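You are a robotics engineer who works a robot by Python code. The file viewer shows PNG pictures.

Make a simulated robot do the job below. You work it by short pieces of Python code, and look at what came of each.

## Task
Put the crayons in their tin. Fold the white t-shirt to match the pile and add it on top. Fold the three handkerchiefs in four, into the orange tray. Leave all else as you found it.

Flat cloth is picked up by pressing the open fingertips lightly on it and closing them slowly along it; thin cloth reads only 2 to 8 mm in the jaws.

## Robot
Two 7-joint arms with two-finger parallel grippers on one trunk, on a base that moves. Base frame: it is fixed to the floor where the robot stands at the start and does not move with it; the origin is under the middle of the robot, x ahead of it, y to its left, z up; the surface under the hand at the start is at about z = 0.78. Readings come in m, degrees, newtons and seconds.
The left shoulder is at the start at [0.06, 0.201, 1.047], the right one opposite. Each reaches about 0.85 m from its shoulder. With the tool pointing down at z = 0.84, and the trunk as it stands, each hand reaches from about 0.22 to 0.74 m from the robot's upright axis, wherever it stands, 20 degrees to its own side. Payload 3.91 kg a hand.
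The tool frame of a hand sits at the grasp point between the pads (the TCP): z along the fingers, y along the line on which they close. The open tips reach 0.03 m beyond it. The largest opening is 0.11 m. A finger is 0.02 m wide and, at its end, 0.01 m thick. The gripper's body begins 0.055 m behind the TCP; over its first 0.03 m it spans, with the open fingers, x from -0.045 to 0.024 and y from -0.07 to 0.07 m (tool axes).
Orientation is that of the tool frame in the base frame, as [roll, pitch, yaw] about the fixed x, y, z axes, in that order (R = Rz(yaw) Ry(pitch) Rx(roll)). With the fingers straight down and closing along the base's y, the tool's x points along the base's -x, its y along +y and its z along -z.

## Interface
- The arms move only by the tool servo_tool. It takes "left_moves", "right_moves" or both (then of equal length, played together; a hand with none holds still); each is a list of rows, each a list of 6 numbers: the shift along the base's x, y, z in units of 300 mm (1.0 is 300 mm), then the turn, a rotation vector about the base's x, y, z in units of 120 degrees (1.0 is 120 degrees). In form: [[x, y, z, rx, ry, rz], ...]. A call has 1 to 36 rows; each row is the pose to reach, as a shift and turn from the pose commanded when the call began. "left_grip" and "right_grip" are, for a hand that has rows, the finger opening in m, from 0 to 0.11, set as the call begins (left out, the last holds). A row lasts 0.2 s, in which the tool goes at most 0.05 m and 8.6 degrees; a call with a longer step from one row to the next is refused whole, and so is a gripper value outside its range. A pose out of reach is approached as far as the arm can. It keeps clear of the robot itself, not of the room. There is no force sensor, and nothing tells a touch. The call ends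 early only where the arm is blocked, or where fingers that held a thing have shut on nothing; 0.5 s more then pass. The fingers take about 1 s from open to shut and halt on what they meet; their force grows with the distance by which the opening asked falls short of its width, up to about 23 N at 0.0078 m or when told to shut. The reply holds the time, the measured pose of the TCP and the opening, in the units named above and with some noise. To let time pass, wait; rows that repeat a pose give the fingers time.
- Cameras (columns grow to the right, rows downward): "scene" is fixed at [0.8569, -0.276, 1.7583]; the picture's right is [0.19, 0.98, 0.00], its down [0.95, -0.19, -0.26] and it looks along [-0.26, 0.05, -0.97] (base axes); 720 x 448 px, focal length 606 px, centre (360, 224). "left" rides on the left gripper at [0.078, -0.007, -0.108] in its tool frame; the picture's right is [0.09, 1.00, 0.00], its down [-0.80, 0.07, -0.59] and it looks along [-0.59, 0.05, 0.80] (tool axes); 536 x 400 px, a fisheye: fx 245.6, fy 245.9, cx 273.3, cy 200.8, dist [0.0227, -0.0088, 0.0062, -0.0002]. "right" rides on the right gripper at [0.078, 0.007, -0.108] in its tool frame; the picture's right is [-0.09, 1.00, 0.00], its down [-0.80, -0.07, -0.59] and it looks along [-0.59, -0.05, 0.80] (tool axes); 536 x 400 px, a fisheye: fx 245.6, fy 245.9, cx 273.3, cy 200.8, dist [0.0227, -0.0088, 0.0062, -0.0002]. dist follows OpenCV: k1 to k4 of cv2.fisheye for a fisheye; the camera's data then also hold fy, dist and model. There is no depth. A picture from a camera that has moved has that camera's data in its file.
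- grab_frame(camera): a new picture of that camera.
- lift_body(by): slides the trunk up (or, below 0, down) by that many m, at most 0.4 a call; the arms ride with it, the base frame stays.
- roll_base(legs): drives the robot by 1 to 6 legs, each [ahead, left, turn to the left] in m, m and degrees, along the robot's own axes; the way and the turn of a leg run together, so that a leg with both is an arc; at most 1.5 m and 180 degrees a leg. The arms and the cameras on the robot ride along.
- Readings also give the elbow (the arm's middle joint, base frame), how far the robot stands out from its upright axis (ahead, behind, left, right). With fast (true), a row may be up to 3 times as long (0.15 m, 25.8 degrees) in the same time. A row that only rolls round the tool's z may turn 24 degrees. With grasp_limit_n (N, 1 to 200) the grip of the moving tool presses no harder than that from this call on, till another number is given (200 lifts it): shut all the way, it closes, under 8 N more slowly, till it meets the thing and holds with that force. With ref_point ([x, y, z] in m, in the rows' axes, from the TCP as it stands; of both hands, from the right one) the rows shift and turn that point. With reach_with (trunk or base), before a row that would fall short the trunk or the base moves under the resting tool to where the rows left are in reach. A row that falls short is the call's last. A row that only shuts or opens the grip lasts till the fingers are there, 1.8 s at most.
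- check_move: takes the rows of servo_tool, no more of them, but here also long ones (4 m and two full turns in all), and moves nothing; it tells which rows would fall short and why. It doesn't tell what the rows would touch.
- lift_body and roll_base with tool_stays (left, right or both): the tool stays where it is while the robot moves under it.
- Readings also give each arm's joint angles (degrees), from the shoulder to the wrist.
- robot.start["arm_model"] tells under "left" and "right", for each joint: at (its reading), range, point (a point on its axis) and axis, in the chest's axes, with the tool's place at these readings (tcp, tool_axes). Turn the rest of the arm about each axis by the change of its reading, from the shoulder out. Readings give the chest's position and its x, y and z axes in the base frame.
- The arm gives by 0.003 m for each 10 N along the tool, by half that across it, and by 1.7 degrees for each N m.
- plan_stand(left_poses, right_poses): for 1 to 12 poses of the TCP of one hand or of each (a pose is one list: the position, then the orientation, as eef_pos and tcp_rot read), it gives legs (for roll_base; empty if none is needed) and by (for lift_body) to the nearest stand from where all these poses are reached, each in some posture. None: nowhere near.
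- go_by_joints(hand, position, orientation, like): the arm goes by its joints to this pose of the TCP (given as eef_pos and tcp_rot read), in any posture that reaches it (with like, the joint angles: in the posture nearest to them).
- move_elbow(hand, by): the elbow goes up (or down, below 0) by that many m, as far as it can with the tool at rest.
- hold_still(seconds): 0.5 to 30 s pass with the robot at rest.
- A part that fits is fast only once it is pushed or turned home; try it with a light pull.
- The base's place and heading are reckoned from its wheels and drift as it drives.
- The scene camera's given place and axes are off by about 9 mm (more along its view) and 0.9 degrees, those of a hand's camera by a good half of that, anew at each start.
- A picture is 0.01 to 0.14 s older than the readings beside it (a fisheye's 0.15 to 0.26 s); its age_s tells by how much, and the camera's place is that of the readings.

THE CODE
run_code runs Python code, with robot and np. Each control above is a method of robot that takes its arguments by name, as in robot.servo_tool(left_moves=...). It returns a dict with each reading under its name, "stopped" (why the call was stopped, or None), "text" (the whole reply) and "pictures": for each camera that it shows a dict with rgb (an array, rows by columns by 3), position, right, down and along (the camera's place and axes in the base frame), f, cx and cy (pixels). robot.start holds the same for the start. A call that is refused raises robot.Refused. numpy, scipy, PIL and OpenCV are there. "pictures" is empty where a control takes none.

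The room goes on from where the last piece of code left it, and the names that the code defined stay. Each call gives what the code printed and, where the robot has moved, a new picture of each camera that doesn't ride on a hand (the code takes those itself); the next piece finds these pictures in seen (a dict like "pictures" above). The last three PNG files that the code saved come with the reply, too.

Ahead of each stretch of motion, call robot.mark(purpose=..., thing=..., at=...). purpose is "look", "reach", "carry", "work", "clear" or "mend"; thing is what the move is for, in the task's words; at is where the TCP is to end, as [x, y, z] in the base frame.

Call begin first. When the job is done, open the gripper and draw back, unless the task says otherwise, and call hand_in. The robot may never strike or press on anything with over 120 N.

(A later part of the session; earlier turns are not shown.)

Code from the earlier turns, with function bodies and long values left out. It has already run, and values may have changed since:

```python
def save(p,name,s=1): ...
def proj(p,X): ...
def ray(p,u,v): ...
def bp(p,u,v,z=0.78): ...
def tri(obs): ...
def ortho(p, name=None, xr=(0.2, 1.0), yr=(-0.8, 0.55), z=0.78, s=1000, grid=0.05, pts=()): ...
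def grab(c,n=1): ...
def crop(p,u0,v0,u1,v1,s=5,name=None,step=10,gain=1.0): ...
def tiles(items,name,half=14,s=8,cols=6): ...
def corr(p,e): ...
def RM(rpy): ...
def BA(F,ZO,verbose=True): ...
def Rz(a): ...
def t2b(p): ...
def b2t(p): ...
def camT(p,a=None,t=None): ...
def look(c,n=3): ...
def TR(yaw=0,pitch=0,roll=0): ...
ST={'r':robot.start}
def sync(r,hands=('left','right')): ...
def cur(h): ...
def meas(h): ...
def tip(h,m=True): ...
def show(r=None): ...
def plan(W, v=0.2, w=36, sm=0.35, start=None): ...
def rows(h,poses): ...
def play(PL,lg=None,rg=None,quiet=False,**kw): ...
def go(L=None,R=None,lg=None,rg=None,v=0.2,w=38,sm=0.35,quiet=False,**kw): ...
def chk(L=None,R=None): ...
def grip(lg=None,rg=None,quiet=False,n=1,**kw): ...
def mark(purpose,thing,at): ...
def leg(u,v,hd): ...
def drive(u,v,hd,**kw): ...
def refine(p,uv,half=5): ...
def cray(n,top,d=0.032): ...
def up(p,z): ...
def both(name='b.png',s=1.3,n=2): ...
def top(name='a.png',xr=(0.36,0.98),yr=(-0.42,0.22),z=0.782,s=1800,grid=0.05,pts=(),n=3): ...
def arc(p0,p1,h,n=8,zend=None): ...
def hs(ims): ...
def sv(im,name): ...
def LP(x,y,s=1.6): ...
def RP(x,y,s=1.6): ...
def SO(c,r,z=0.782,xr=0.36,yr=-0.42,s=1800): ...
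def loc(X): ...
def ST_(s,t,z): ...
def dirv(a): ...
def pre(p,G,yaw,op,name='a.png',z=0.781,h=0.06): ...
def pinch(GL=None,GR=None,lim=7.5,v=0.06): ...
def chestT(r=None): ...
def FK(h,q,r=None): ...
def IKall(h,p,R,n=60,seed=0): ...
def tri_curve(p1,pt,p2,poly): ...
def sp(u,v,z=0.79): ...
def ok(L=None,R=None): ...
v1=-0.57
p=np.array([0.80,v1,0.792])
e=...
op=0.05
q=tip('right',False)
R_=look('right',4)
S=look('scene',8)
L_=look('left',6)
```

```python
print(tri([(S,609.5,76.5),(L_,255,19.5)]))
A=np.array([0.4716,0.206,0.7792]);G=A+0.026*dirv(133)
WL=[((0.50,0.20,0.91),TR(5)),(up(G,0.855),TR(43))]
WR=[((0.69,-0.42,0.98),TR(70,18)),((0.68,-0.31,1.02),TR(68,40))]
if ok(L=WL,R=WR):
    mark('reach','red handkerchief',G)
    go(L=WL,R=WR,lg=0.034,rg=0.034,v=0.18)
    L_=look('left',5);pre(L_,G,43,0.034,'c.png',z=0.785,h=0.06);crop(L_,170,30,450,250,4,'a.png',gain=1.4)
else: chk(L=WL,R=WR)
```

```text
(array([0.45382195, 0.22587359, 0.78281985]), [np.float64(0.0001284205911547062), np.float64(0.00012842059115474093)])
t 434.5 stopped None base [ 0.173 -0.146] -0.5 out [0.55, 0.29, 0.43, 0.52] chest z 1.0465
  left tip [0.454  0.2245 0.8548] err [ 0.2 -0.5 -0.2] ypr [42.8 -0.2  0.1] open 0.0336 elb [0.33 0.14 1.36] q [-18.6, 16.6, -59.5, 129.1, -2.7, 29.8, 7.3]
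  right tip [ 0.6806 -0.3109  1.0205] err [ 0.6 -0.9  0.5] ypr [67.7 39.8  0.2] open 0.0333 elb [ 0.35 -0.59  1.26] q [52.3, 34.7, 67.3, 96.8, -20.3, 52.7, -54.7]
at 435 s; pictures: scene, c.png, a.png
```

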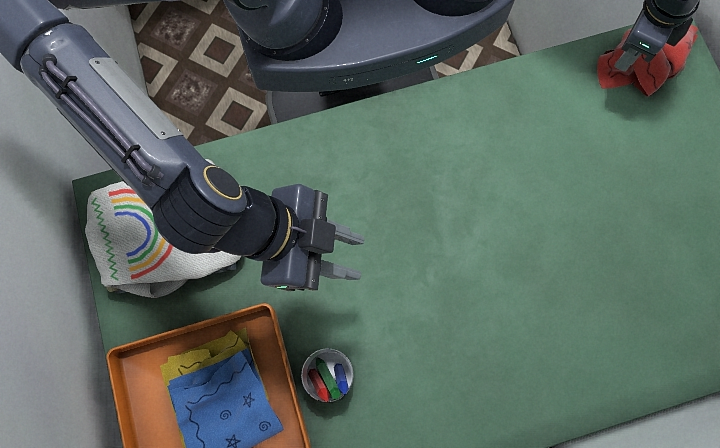

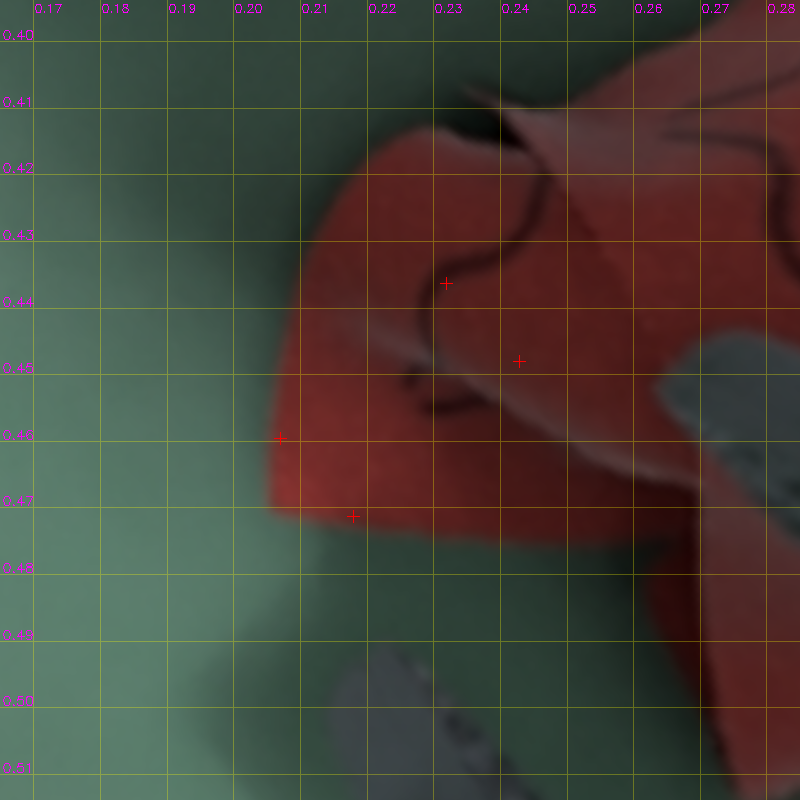

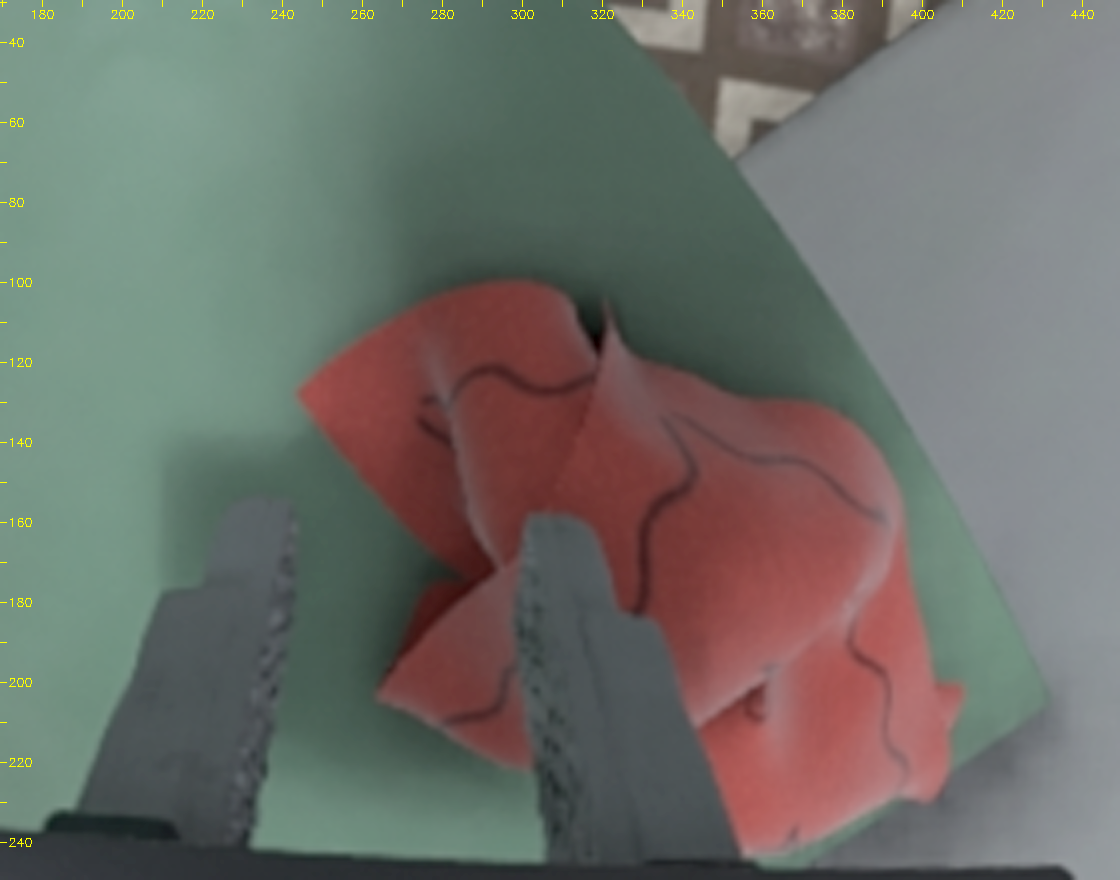

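```python
A=np.array([0.471,0.2055,0.7795]);G=A+0.0225*dirv(133)
go(L=[(up(G,0.805),None)],lg=0.031,v=0.12,quiet=True)
r=pinch(GL=G)
L_=look('left',4);crop(L_,170,40,420,250,4,'a.png',gain=1.4);show()
```

```text
press [np.float64(2.3), np.float64(-0.2)] [array([0.4552, 0.2216, 0.7818]), array([ 0.6802, -0.3113,  1.0198])]
open 0.002 0.0333
t 439.3 stopped None base [ 0.173 -0.146] -0.5 out [0.55, 0.29, 0.43, 0.52] chest z 1.0465
  left tip [0.4555 0.2218 0.7816] err [-0.1 -0.3  2.1] ypr [43.2  0.2  0.2] open 0.002 elb [0.4  0.16 1.32] q [3.9, 29.4, -39.9, 129.8, 10.4, 14.1, -4.0]
  right tip [ 0.6804 -0.3112  1.0198] err [ 0.5 -1.1 -0.2] ypr [67.7 39.8  0.2] open 0.0333 elb [ 0.35 -0.59  1.25] q [52.3, 34.8, 67.2, 96.8, -20.3, 52.6, -54.7]
at 439 s; pictures: scene, a.png
```

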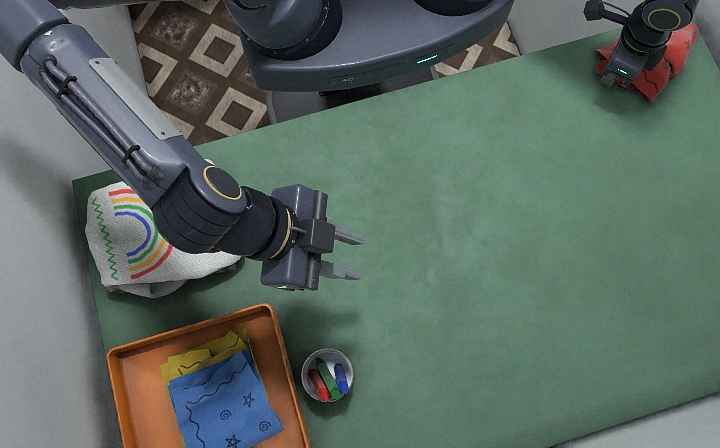

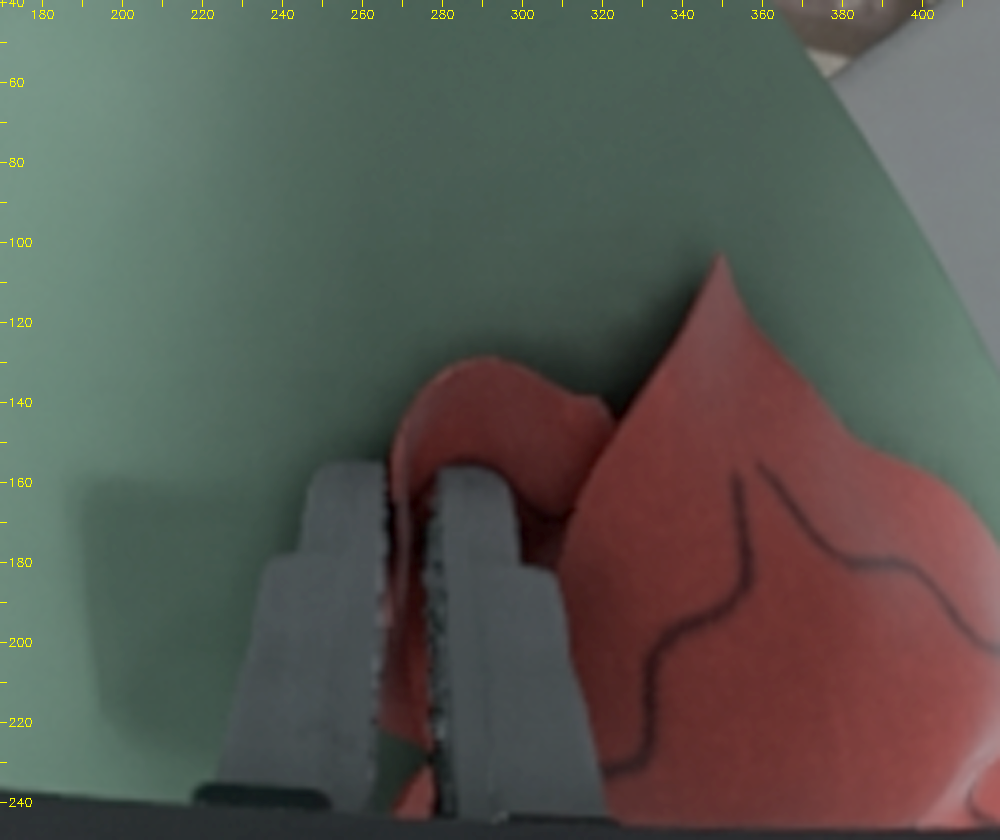

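```python
L_=look('left',4);crop(L_,220,100,340,250,6,'a.png',gain=1.6);
```

```text
at 439 s; pictures: a.png
```

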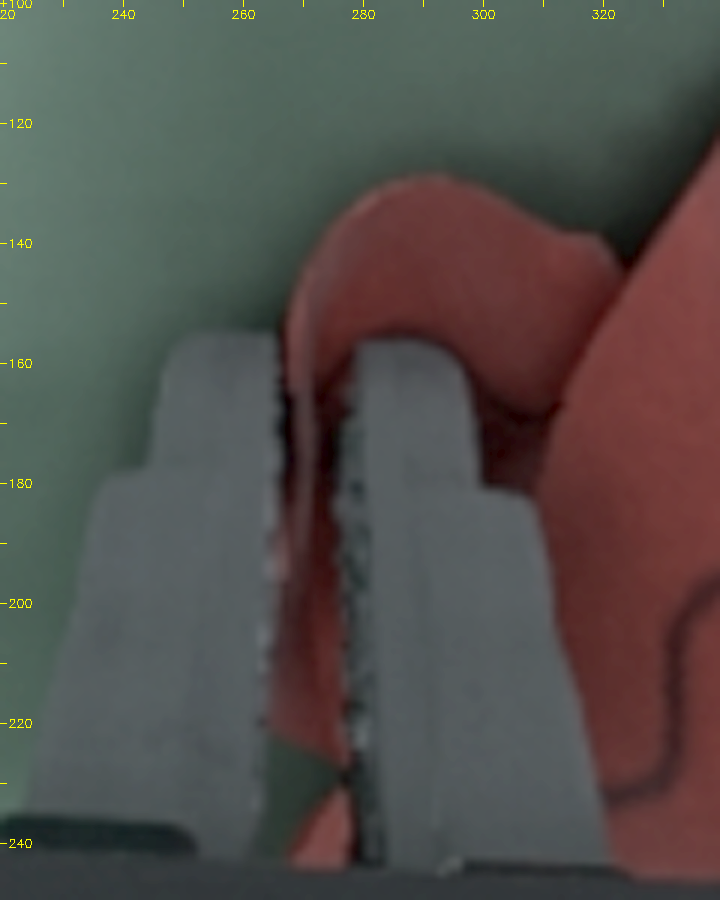

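```python
WL=[((0.49,0.20,0.90),TR(38)),((0.60,0.13,1.11),TR(12,0,-15)),((0.70,-0.04,1.23),TR(-10,0,-35))]
WR=[((0.68,-0.30,1.02),TR(67,43)),((0.68,-0.26,1.025),TR(66,52)),((0.675,-0.215,1.03),TR(65,62))]
if ok(L=WL,R=WR):
    mark('carry','red handkerchief',(0.70,-0.04,1.23))
    go(L=WL,R=WR,v=0.16,sm=0.6,grasp_limit_n=16)
else: chk(L=WL,R=WR)
```

```text
t 444.8 stopped None base [ 0.173 -0.146] -0.5 out [0.59, 0.29, 0.3, 0.55] chest z 1.0455
  left tip [ 0.6996 -0.0399  1.23  ] err [-0.3  0.   0. ] ypr [-10.2  -0.1 -34.9] open 0.002 elb [0.43 0.06 1.32] q [-23.8, 38.1, -37.3, 36.9, 39.3, 114.1, -1.7]
  right tip [ 0.6758 -0.2158  1.0302] err [ 0.9 -0.8  0.2] ypr [64.6 61.9  0.5] open 0.0333 elb [ 0.37 -0.61  1.21] q [54.8, 44.0, 73.9, 110.5, -15.0, 25.6, -56.1]
at 445 s; pictures: scene
```

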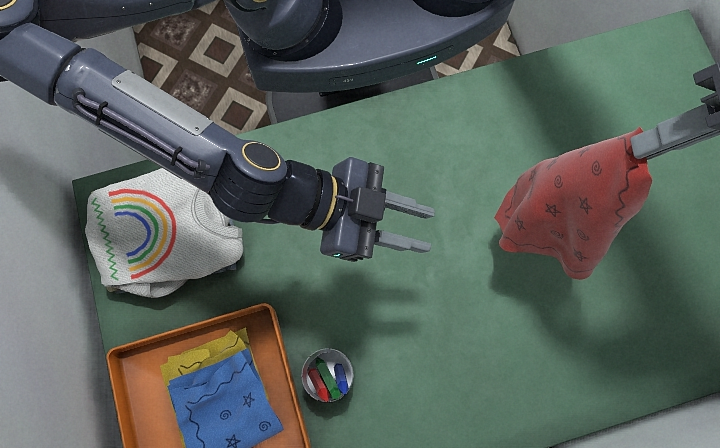

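```python
S=look('scene',3);R_=look('right',3);L_=look('left',2)
crop(S,450,110,690,300,6,'a.png',gain=1.4)
sv(hs([crop(R_,215,25,425,260,4,gain=1.4),crop(L_,240,40,440,220,4,gain=1.6)]),'b.png')
```

```text
at 448 s; pictures: a.png, b.png
```

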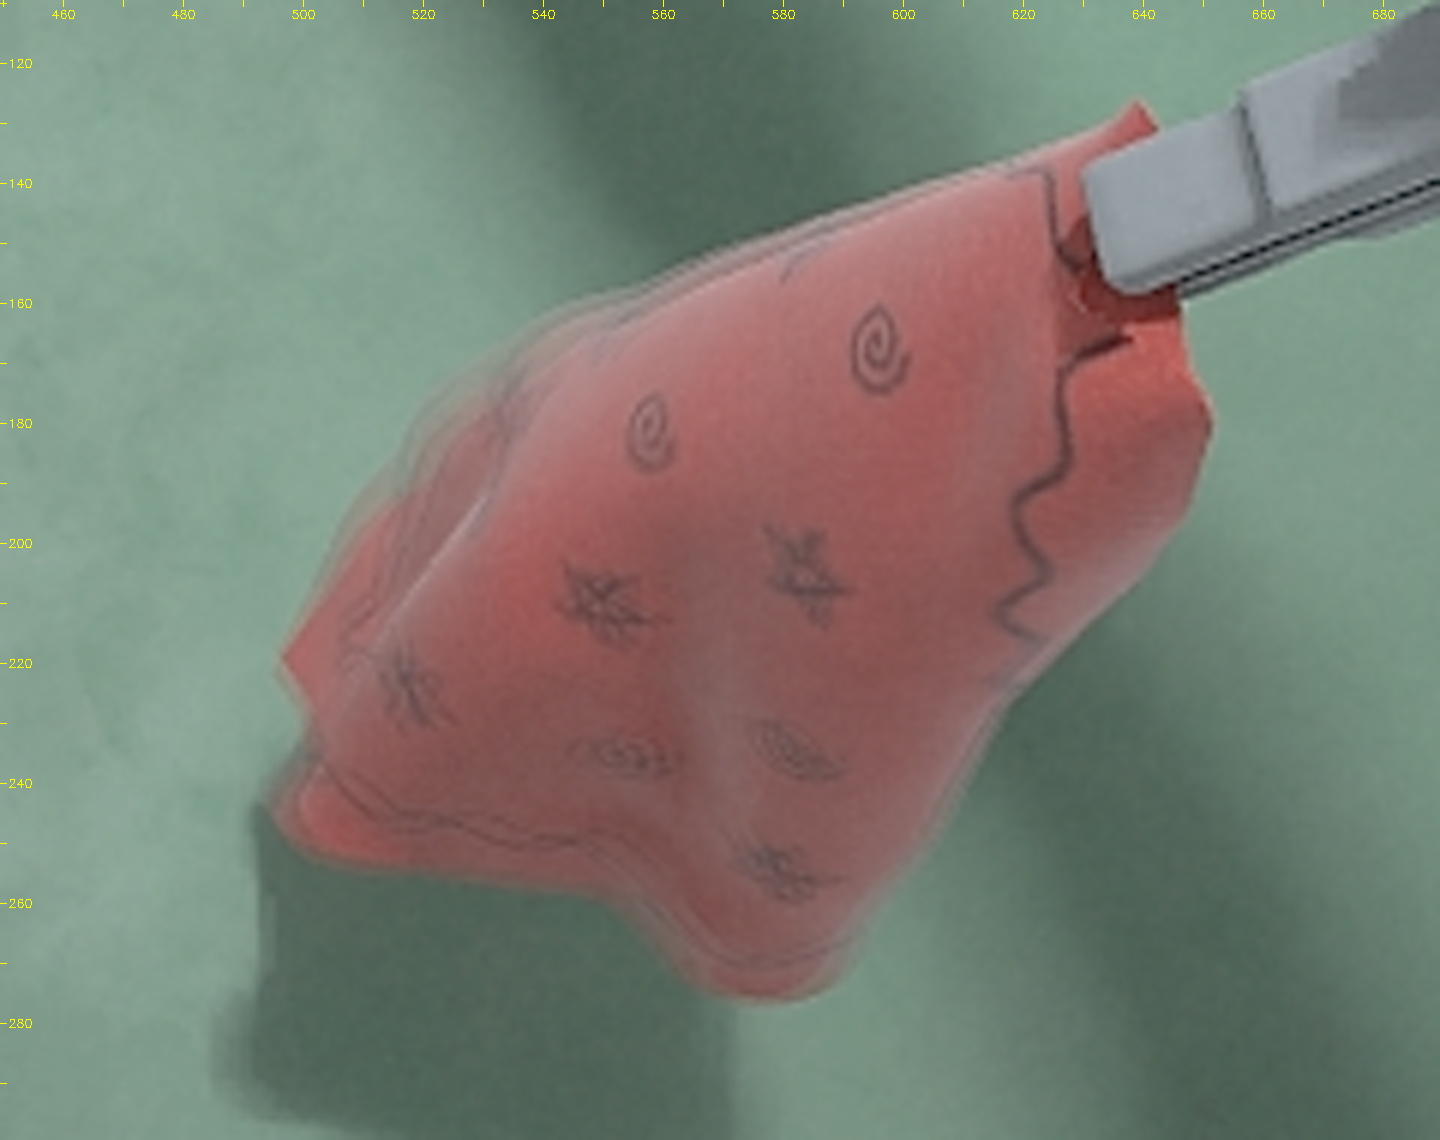

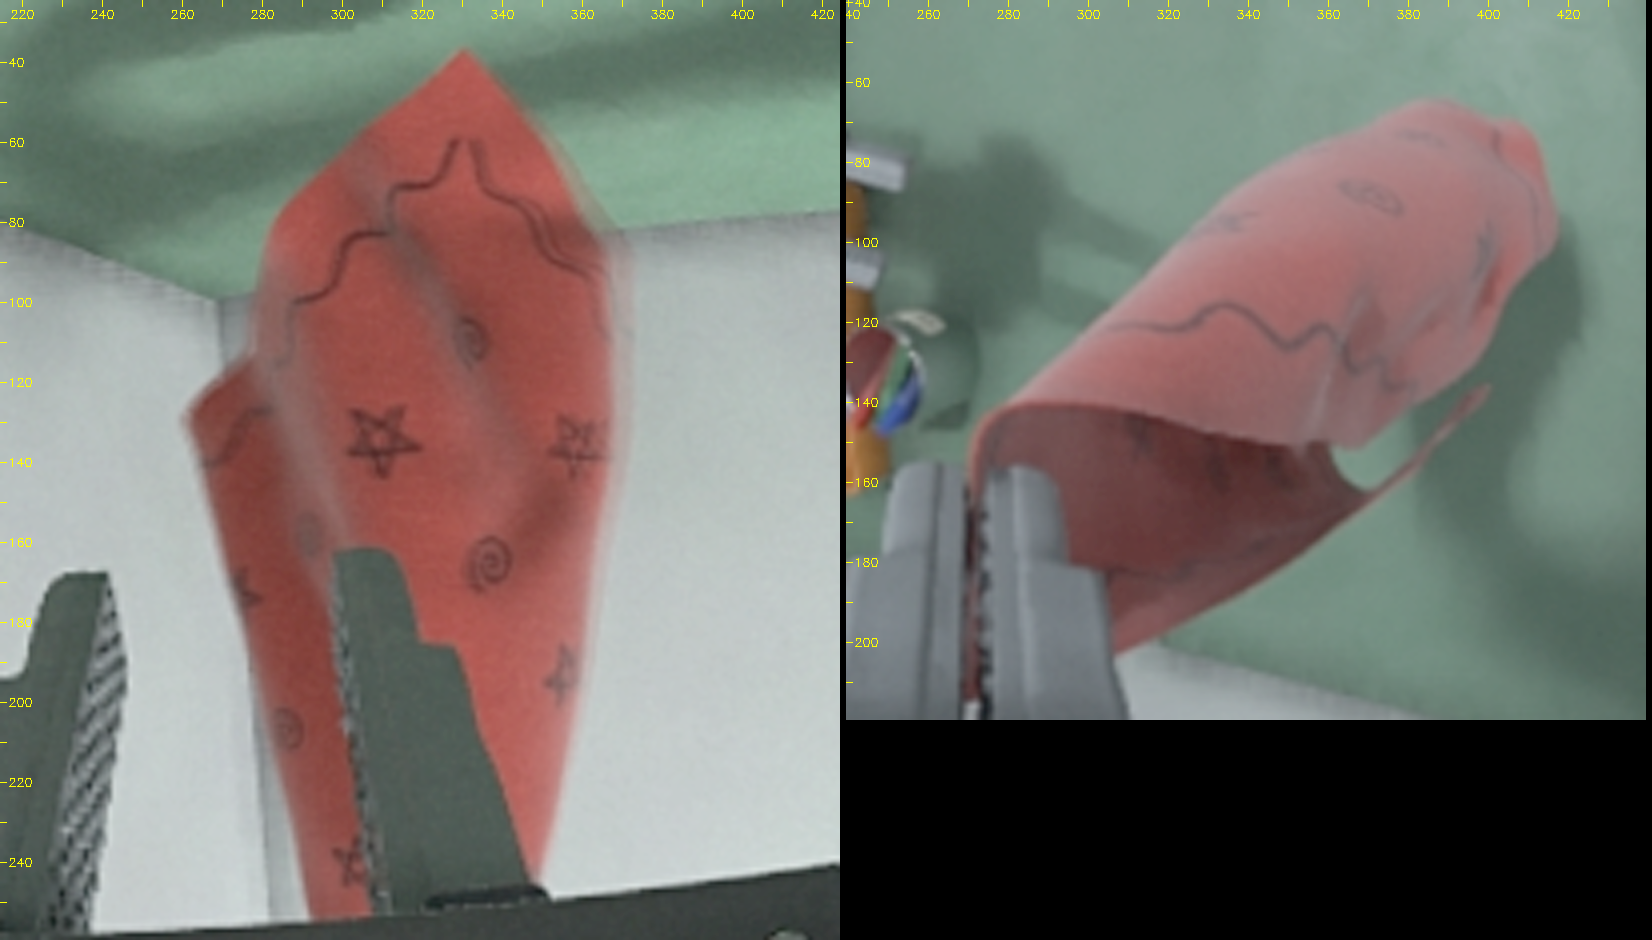

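```python
S=look('scene',2);R_=look('right',1);L_=look('left',3)
crop(L_,290,50,440,210,7,'b.png',gain=1.5);crop(S,470,110,670,290,6,'a.png',gain=1.4)
print(tri([(S,496,219),(R_,331,36)]),tri([(S,578,276),(R_,261,128)]))
for z in(0.95,0.98,1.0):print(z,np.round(bp(L_,400,137,z),3),np.round(bp(L_,382,141,z),3),np.round(bp(L_,416,95,z),3))
print(ST['r']["left joints allow a turn about the tool's z of"])
```

```text
(array([ 0.65706983, -0.08473762,  0.87444523]), [np.float64(0.0034812556521850216), np.float64(0.0034812556521850906)]) (array([ 0.78345066, -0.03706104,  0.96741794]), [np.float64(0.0002059816444145996), np.float64(0.00020598164441474885)])
0.95 [0.74  0.006 0.95 ] [ 0.752 -0.023  0.95 ] [0.671 0.025 0.95 ]
0.98 [0.733 0.009 0.98 ] [ 0.744 -0.018  0.98 ] [0.669 0.027 0.98 ]
1.0 [0.728 0.011 1.   ] [ 0.738 -0.014  1.   ] [0.668 0.028 1.   ]
[180.0, -170.0]
at 448 s; pictures: b.png, a.png
```

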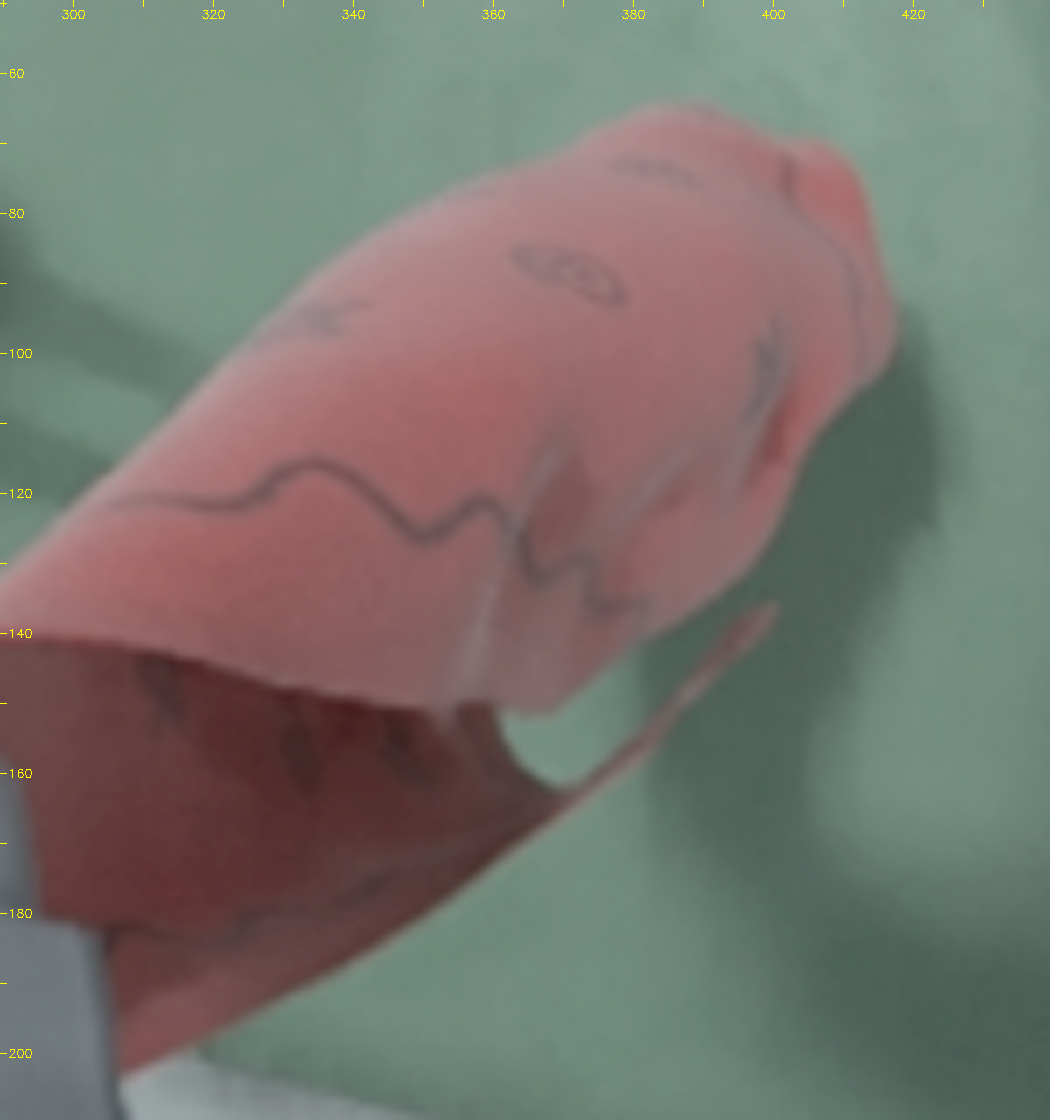

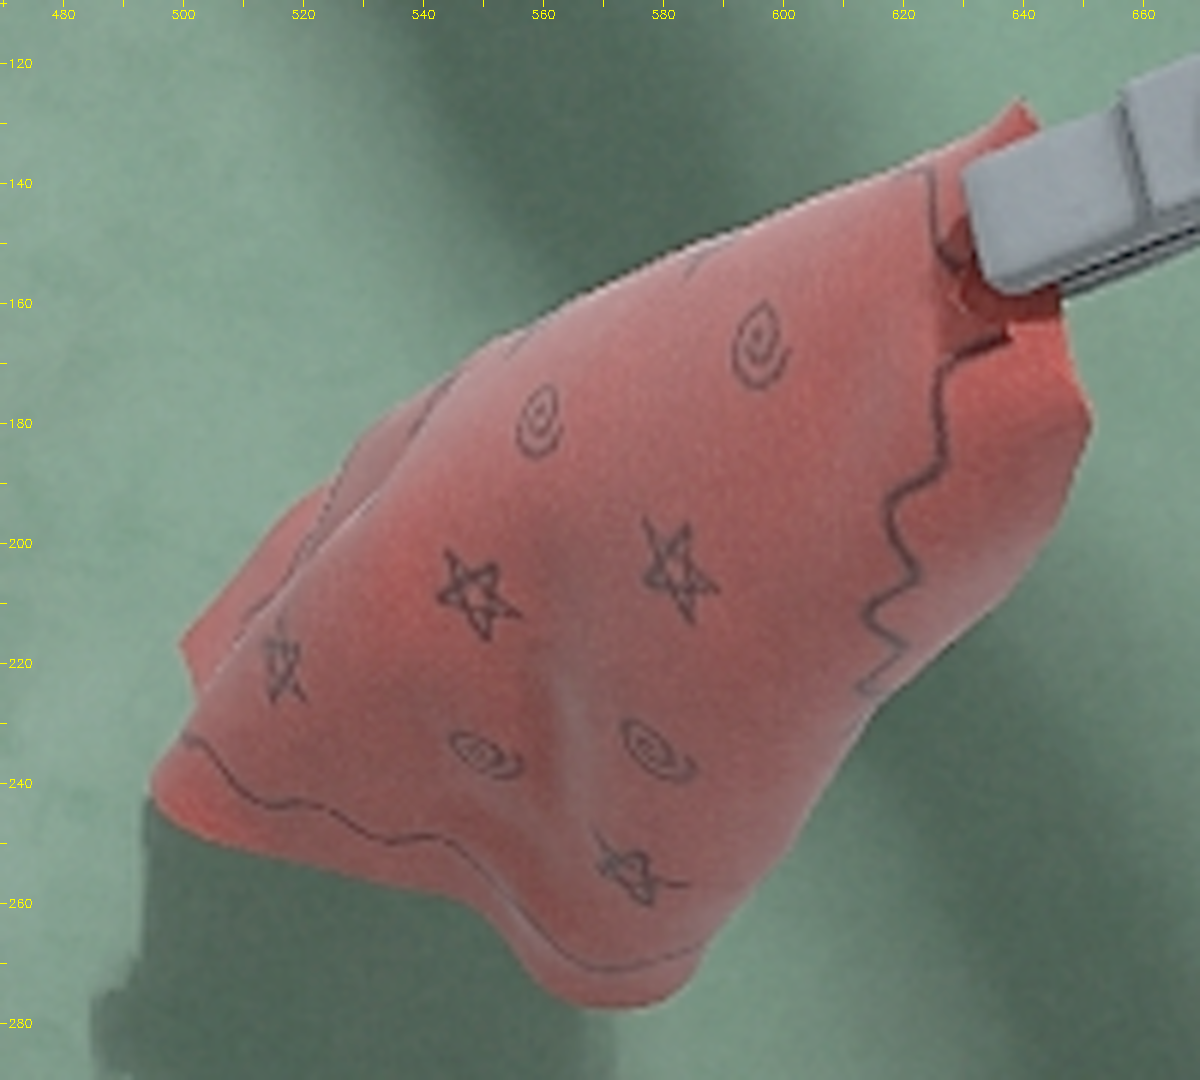

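```python
WR=[((0.68,-0.215,1.025),TR(72,62)),((0.69,-0.21,1.015),TR(85,61)),((0.69,-0.20,1.005),TR(98,60))]
for WL in([((0.675,-0.035,1.20),TR(-25,0,-10)),((0.65,-0.02,1.20),TR(-90,0,5)),((0.64,-0.01,1.20),TR(-155,0,0))],
          [((0.67,-0.035,1.19),TR(-22,0,-10)),((0.65,-0.02,1.19),TR(-90,0,5)),((0.64,-0.01,1.19),TR(-150,0,0))]):
    if ok(L=WL,R=WR): break
else: WL=None;
print(WL and WL[-1][0])
if WL:
    mark('reach','second corner of the red handkerchief',(0.64,-0.07,0.96))
    go(L=WL,R=WR,v=0.12,w=36,sm=0.6)
```

```text
(0.64, -0.01, 1.2)
t 453.8 stopped None base [ 0.173 -0.146] -0.5 out [0.6, 0.29, 0.3, 0.51] chest z 1.0461
  left tip [ 0.6399 -0.0097  1.1995] err [-0.1  0.2 -0.5] ypr [-1.548e+02 -1.000e-01 -1.000e-01] open 0.002 elb [0.34 0.07 1.37] q [-40.5, 24.8, -25.6, 60.2, -9.1, 102.7, -139.4]
  right tip [ 0.6901 -0.2009  1.0048] err [ 0.  -1.  -0.2] ypr [98.1 60.  -0.3] open 0.0333 elb [ 0.46 -0.58  1.13] q [39.5, 62.5, 71.4, 81.6, -18.8, 65.9, -76.1]
at 454 s; pictures: scene
```

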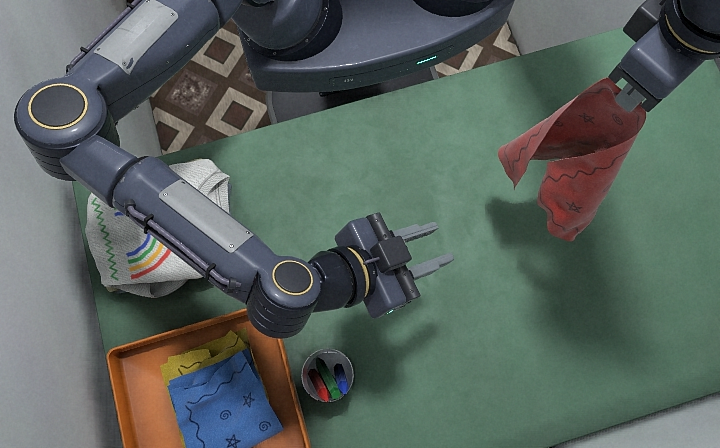

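```python
import time;time.sleep(1.5)
S=look('scene',2);R_=look('right',2);L_=look('left',2)
crop(S,450,60,690,270,5,'a.png',gain=1.4)
sv(hs([crop(R_,205,25,425,260,4,gain=1.4),crop(L_,200,40,400,220,4,gain=1.6)]),'b.png')
```

```text
at 455 s; pictures: a.png, b.png
```

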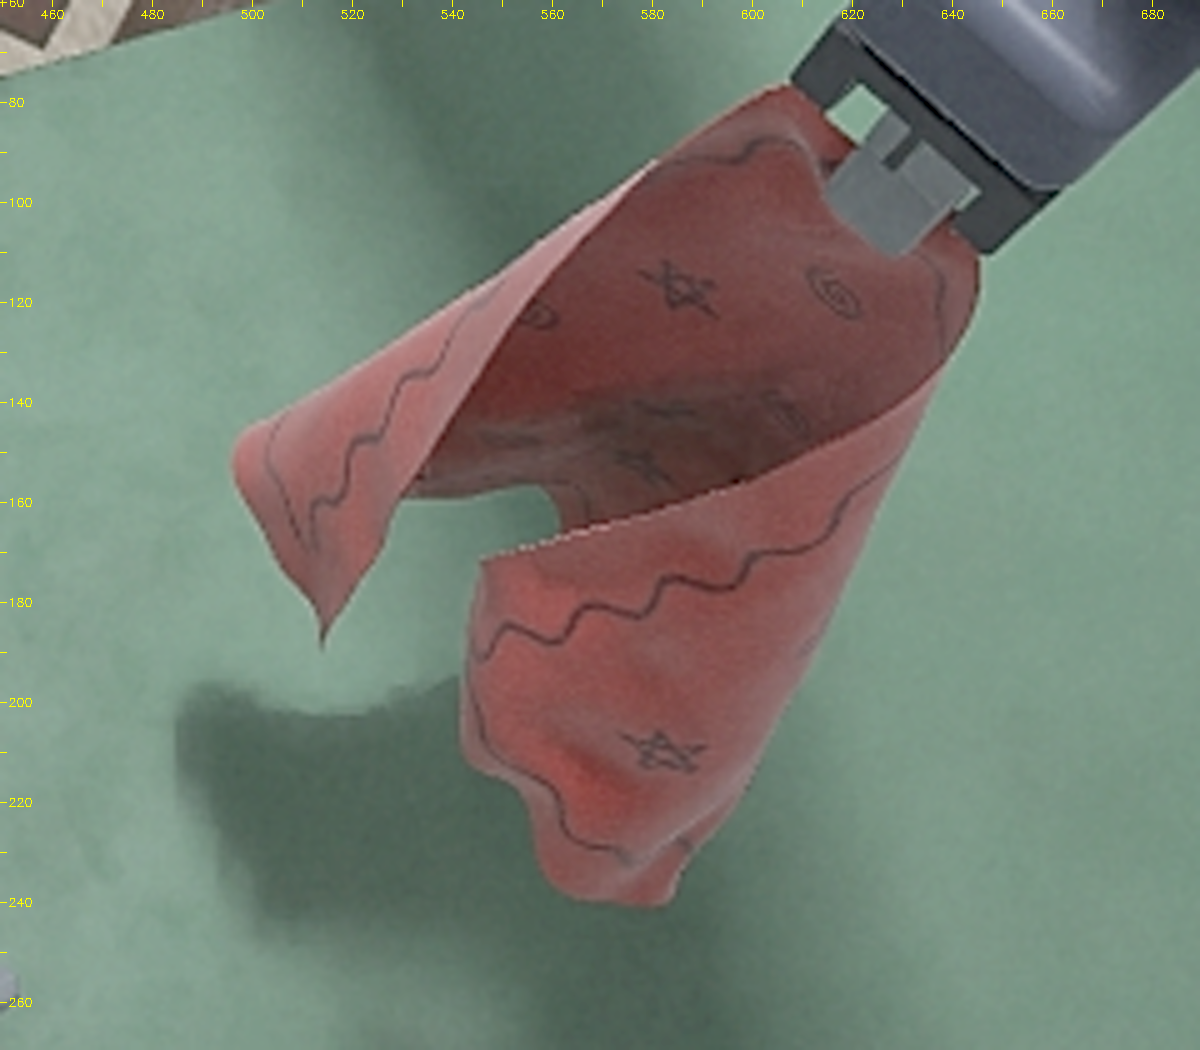

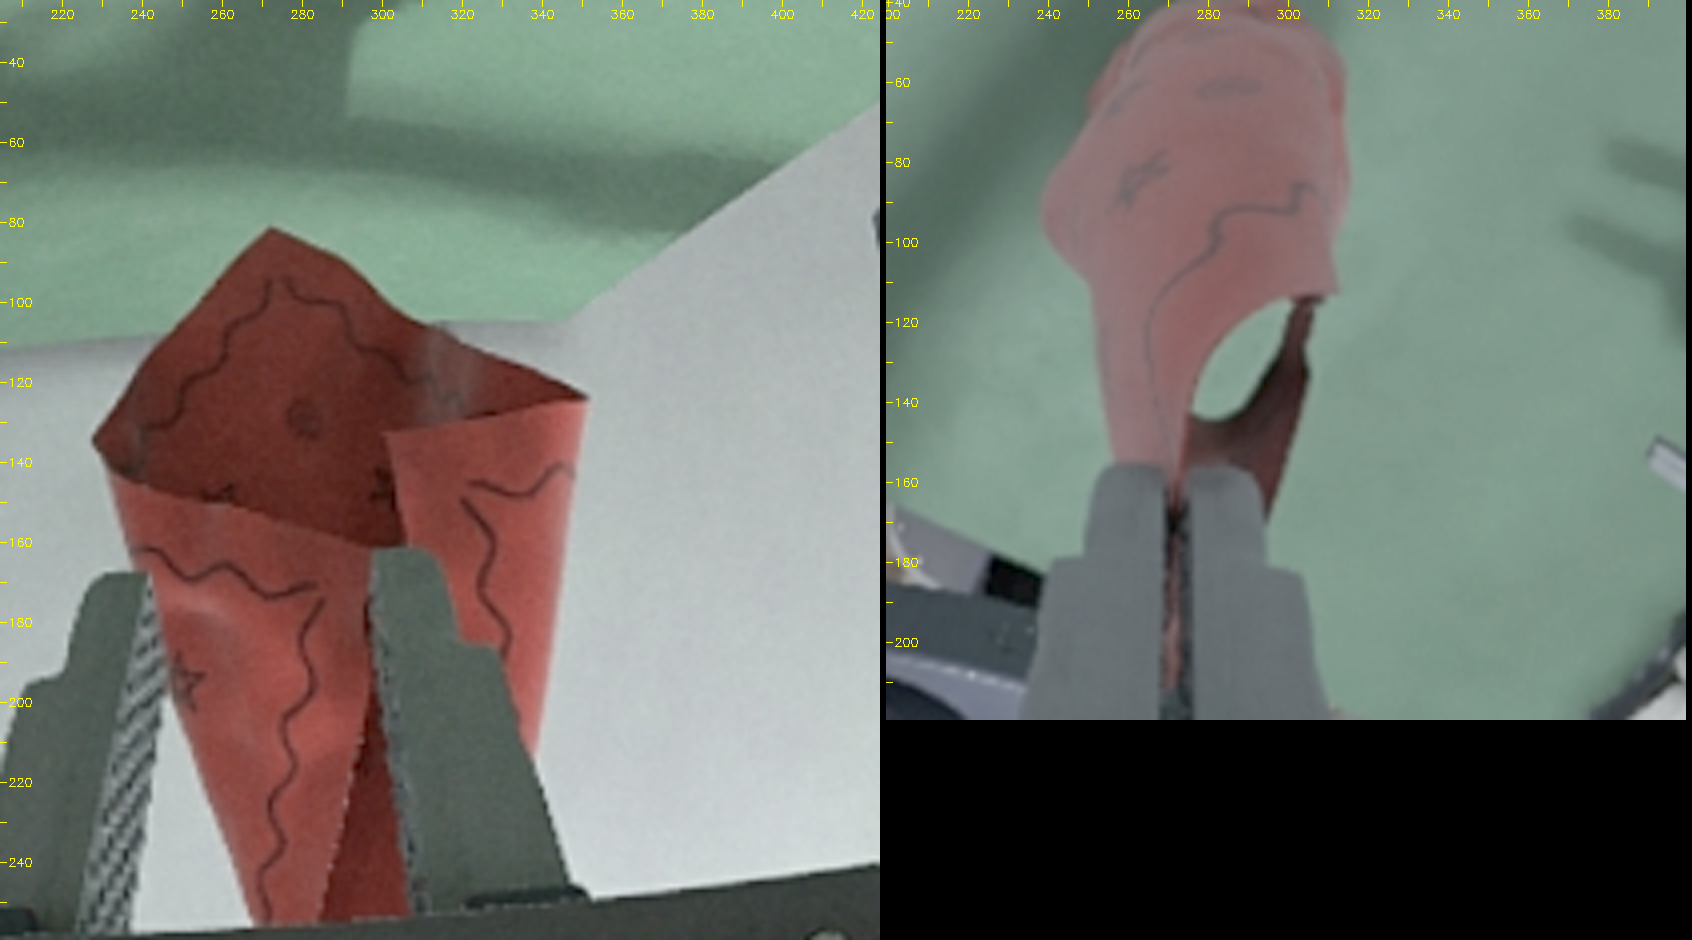

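```python
print('B',tri([(S,514,189),(R_,301,133)]))
print('B line',tri([(S,511.5,169),(R_,321,148)]))
print('B loop',tri([(S,496,152),(R_,352,124)]))
print('B edge',tri_curve(R_,(305,158),S,[(514,189),(522,176),(528,162),(537,148),(548,130)]))
print('D',tri([(S,546,171),(R_,298,162)]),'D line',tri([(S,546,190),(R_,284,173)]))
print('C',np.round(R_['position']+ray(R_,272,81)*0.36,3))
```

```text
B (array([ 0.64235991, -0.07250865,  0.95808489]), [np.float64(0.000509445547339378), np.float64(0.0005094455473391349)])
B line (array([ 0.61898484, -0.07239001,  0.9772539 ]), [np.float64(0.00032419369134119823), np.float64(0.00032419369134098947)])
B loop (array([ 0.57878639, -0.07504126,  0.94856085]), [np.float64(0.002314458453438547), np.float64(0.0023144584534386258)])
B edge (array([ 0.639, -0.07 ,  0.988]), np.float64(0.0), array([520., 179.]))
D (array([ 0.63994384, -0.03378905,  0.99127551]), [np.float64(0.0007546373990616639), np.float64(0.0007546373990617826)]) D line (array([ 0.66485091, -0.04895069,  1.00413945]), [np.float64(0.002130362845487212), np.float64(0.002130362845487228)])
C [ 0.666 -0.025  0.873]
at 455 s; pictures: none, as the robot has not moved
```

```python
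T=np.array([0.616,-0.060,0.972])
WR=[(T-0.075*dirv(125)+[0,0,0.018],TR(120,65)),(T,TR(125,68))]
if ok(R=WR):
    mark('reach','second corner of the red handkerchief',T)
    go(R=WR,v=0.11,w=28)
    R_=look('right',2);S=look('scene',2)
    sv(hs([crop(R_,190,60,400,260,4,gain=1.4),crop(S,460,100,610,230,6,gain=1.4)]),'a.png')
else: chk(R=WR)
```

```text
t 457.7 stopped None base [ 0.173 -0.146] -0.5 out [0.63, 0.29, 0.3, 0.4] chest z 1.0457
  left tip [ 0.6401 -0.0093  1.1995] err [ 0.1  0.7 -0.5] ypr [-1.552e+02 -0.000e+00 -1.000e-01] open 0.002 elb [0.34 0.07 1.37] q [-40.4, 24.9, -25.4, 60.0, -9.1, 102.9, -139.8]
  right tip [ 0.6162 -0.061   0.972 ] err [ 0.2 -1.  -0. ] ypr [1.247e+02 6.800e+01 1.000e-01] open 0.0333 elb [ 0.54 -0.48  1.06] q [20.5, 79.3, 69.6, 74.4, -19.2, 74.7, -84.5]
at 458 s; pictures: scene, a.png
```

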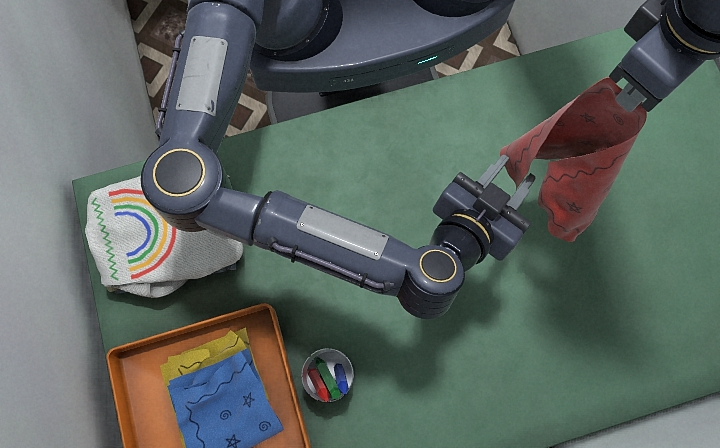

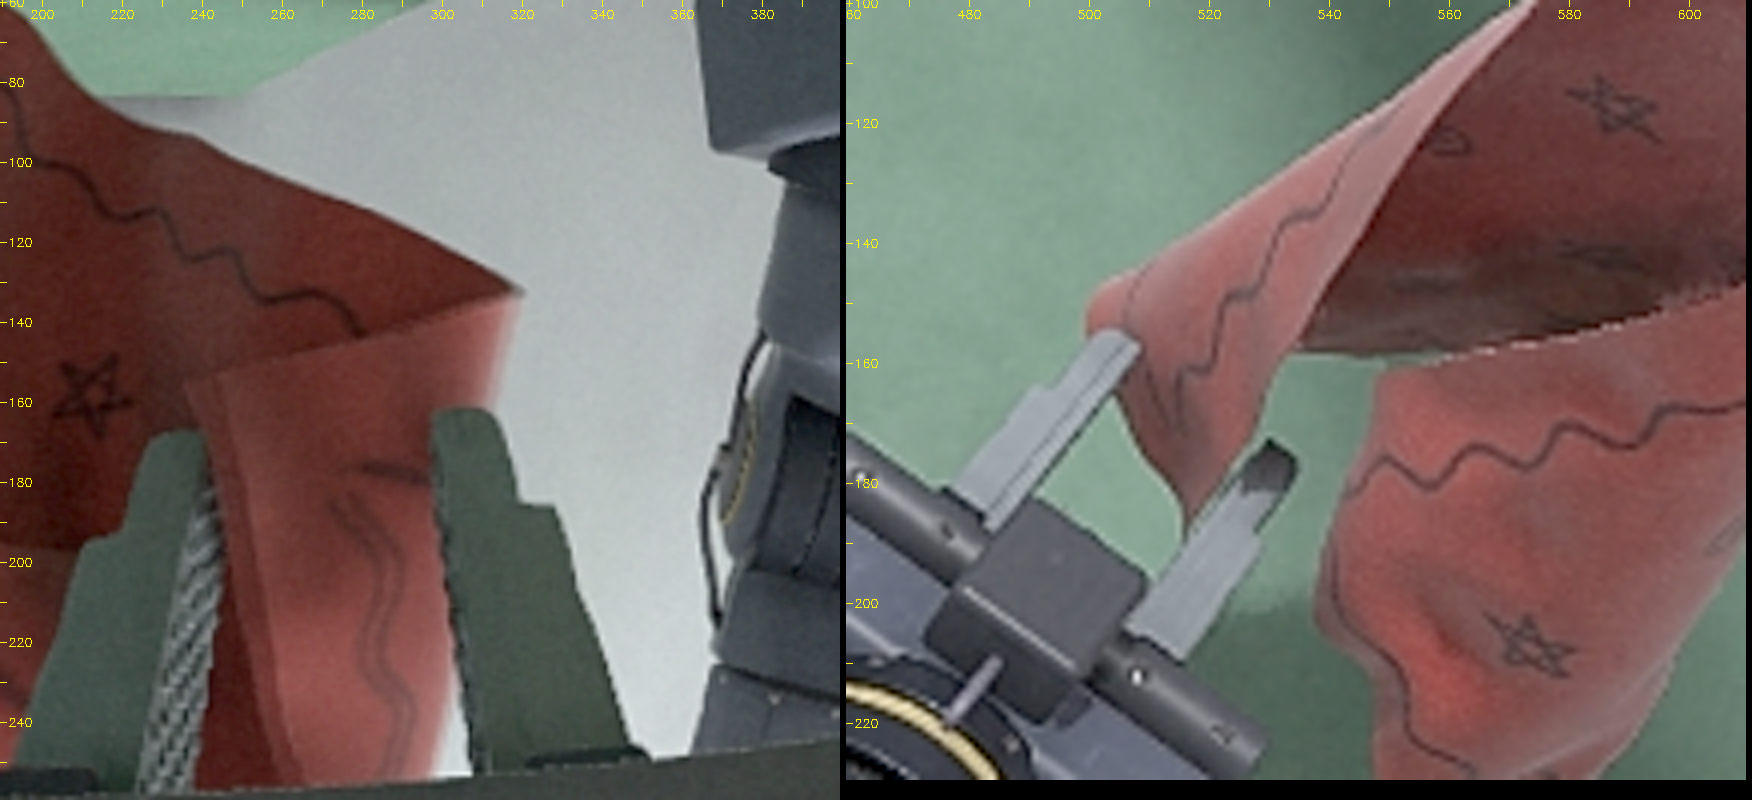

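```python
r=grip(rg=0.0,grasp_limit_n=16,quiet=True);print(r['right_opening'])
WL=[((0.63,0.02,1.15),TR(-125,18,0)),((0.62,0.042,1.088),TR(-92,36,0))]
WR=[((0.625,-0.15,1.005),TR(108,35)),((0.62,-0.198,1.08),TR(90,-15))]
if r['right_opening']>0.001 and ok(L=WL,R=WR):
    mark('work','red handkerchief',(0.62,-0.198,1.08))
    go(L=WL,R=WR,v=0.15,w=38,sm=0.5)
else: chk(L=WL,R=WR)
```

```text
0.0017
t 464.3 stopped None base [ 0.173 -0.146] -0.5 out [0.5, 0.29, 0.39, 0.32] chest z 1.0454
  left tip [0.6195 0.0419 1.0879] err [-0.3 -0.1 -0.1] ypr [-92.   36.   -0.3] open 0.002 elb [0.33 0.13 1.36] q [-20.6, 16.4, -33.9, 87.6, 24.5, 84.1, -107.7]
  right tip [ 0.6204 -0.198   1.0802] err [ 0.4 -0.   0.2] ypr [ 90.2 -15.    0.1] open 0.0017 elb [ 0.45 -0.4   1.3 ] q [-11.3, 40.5, 44.1, 76.1, -47.5, 103.6, -34.6]
at 465 s; pictures: scene
```

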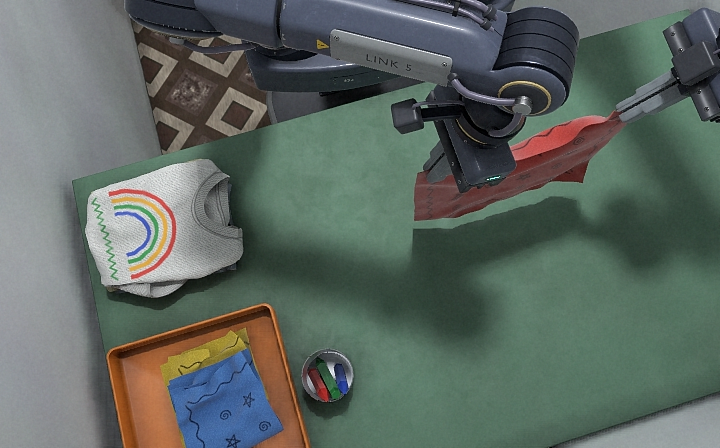

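```python
time.sleep(1.0);L_,R_=both('b.png',1.5,2);S=look('scene',2);crop(S,380,90,660,260,5,'a.png',gain=1.4);
```

```text
at 465 s; pictures: b.png, a.png
```

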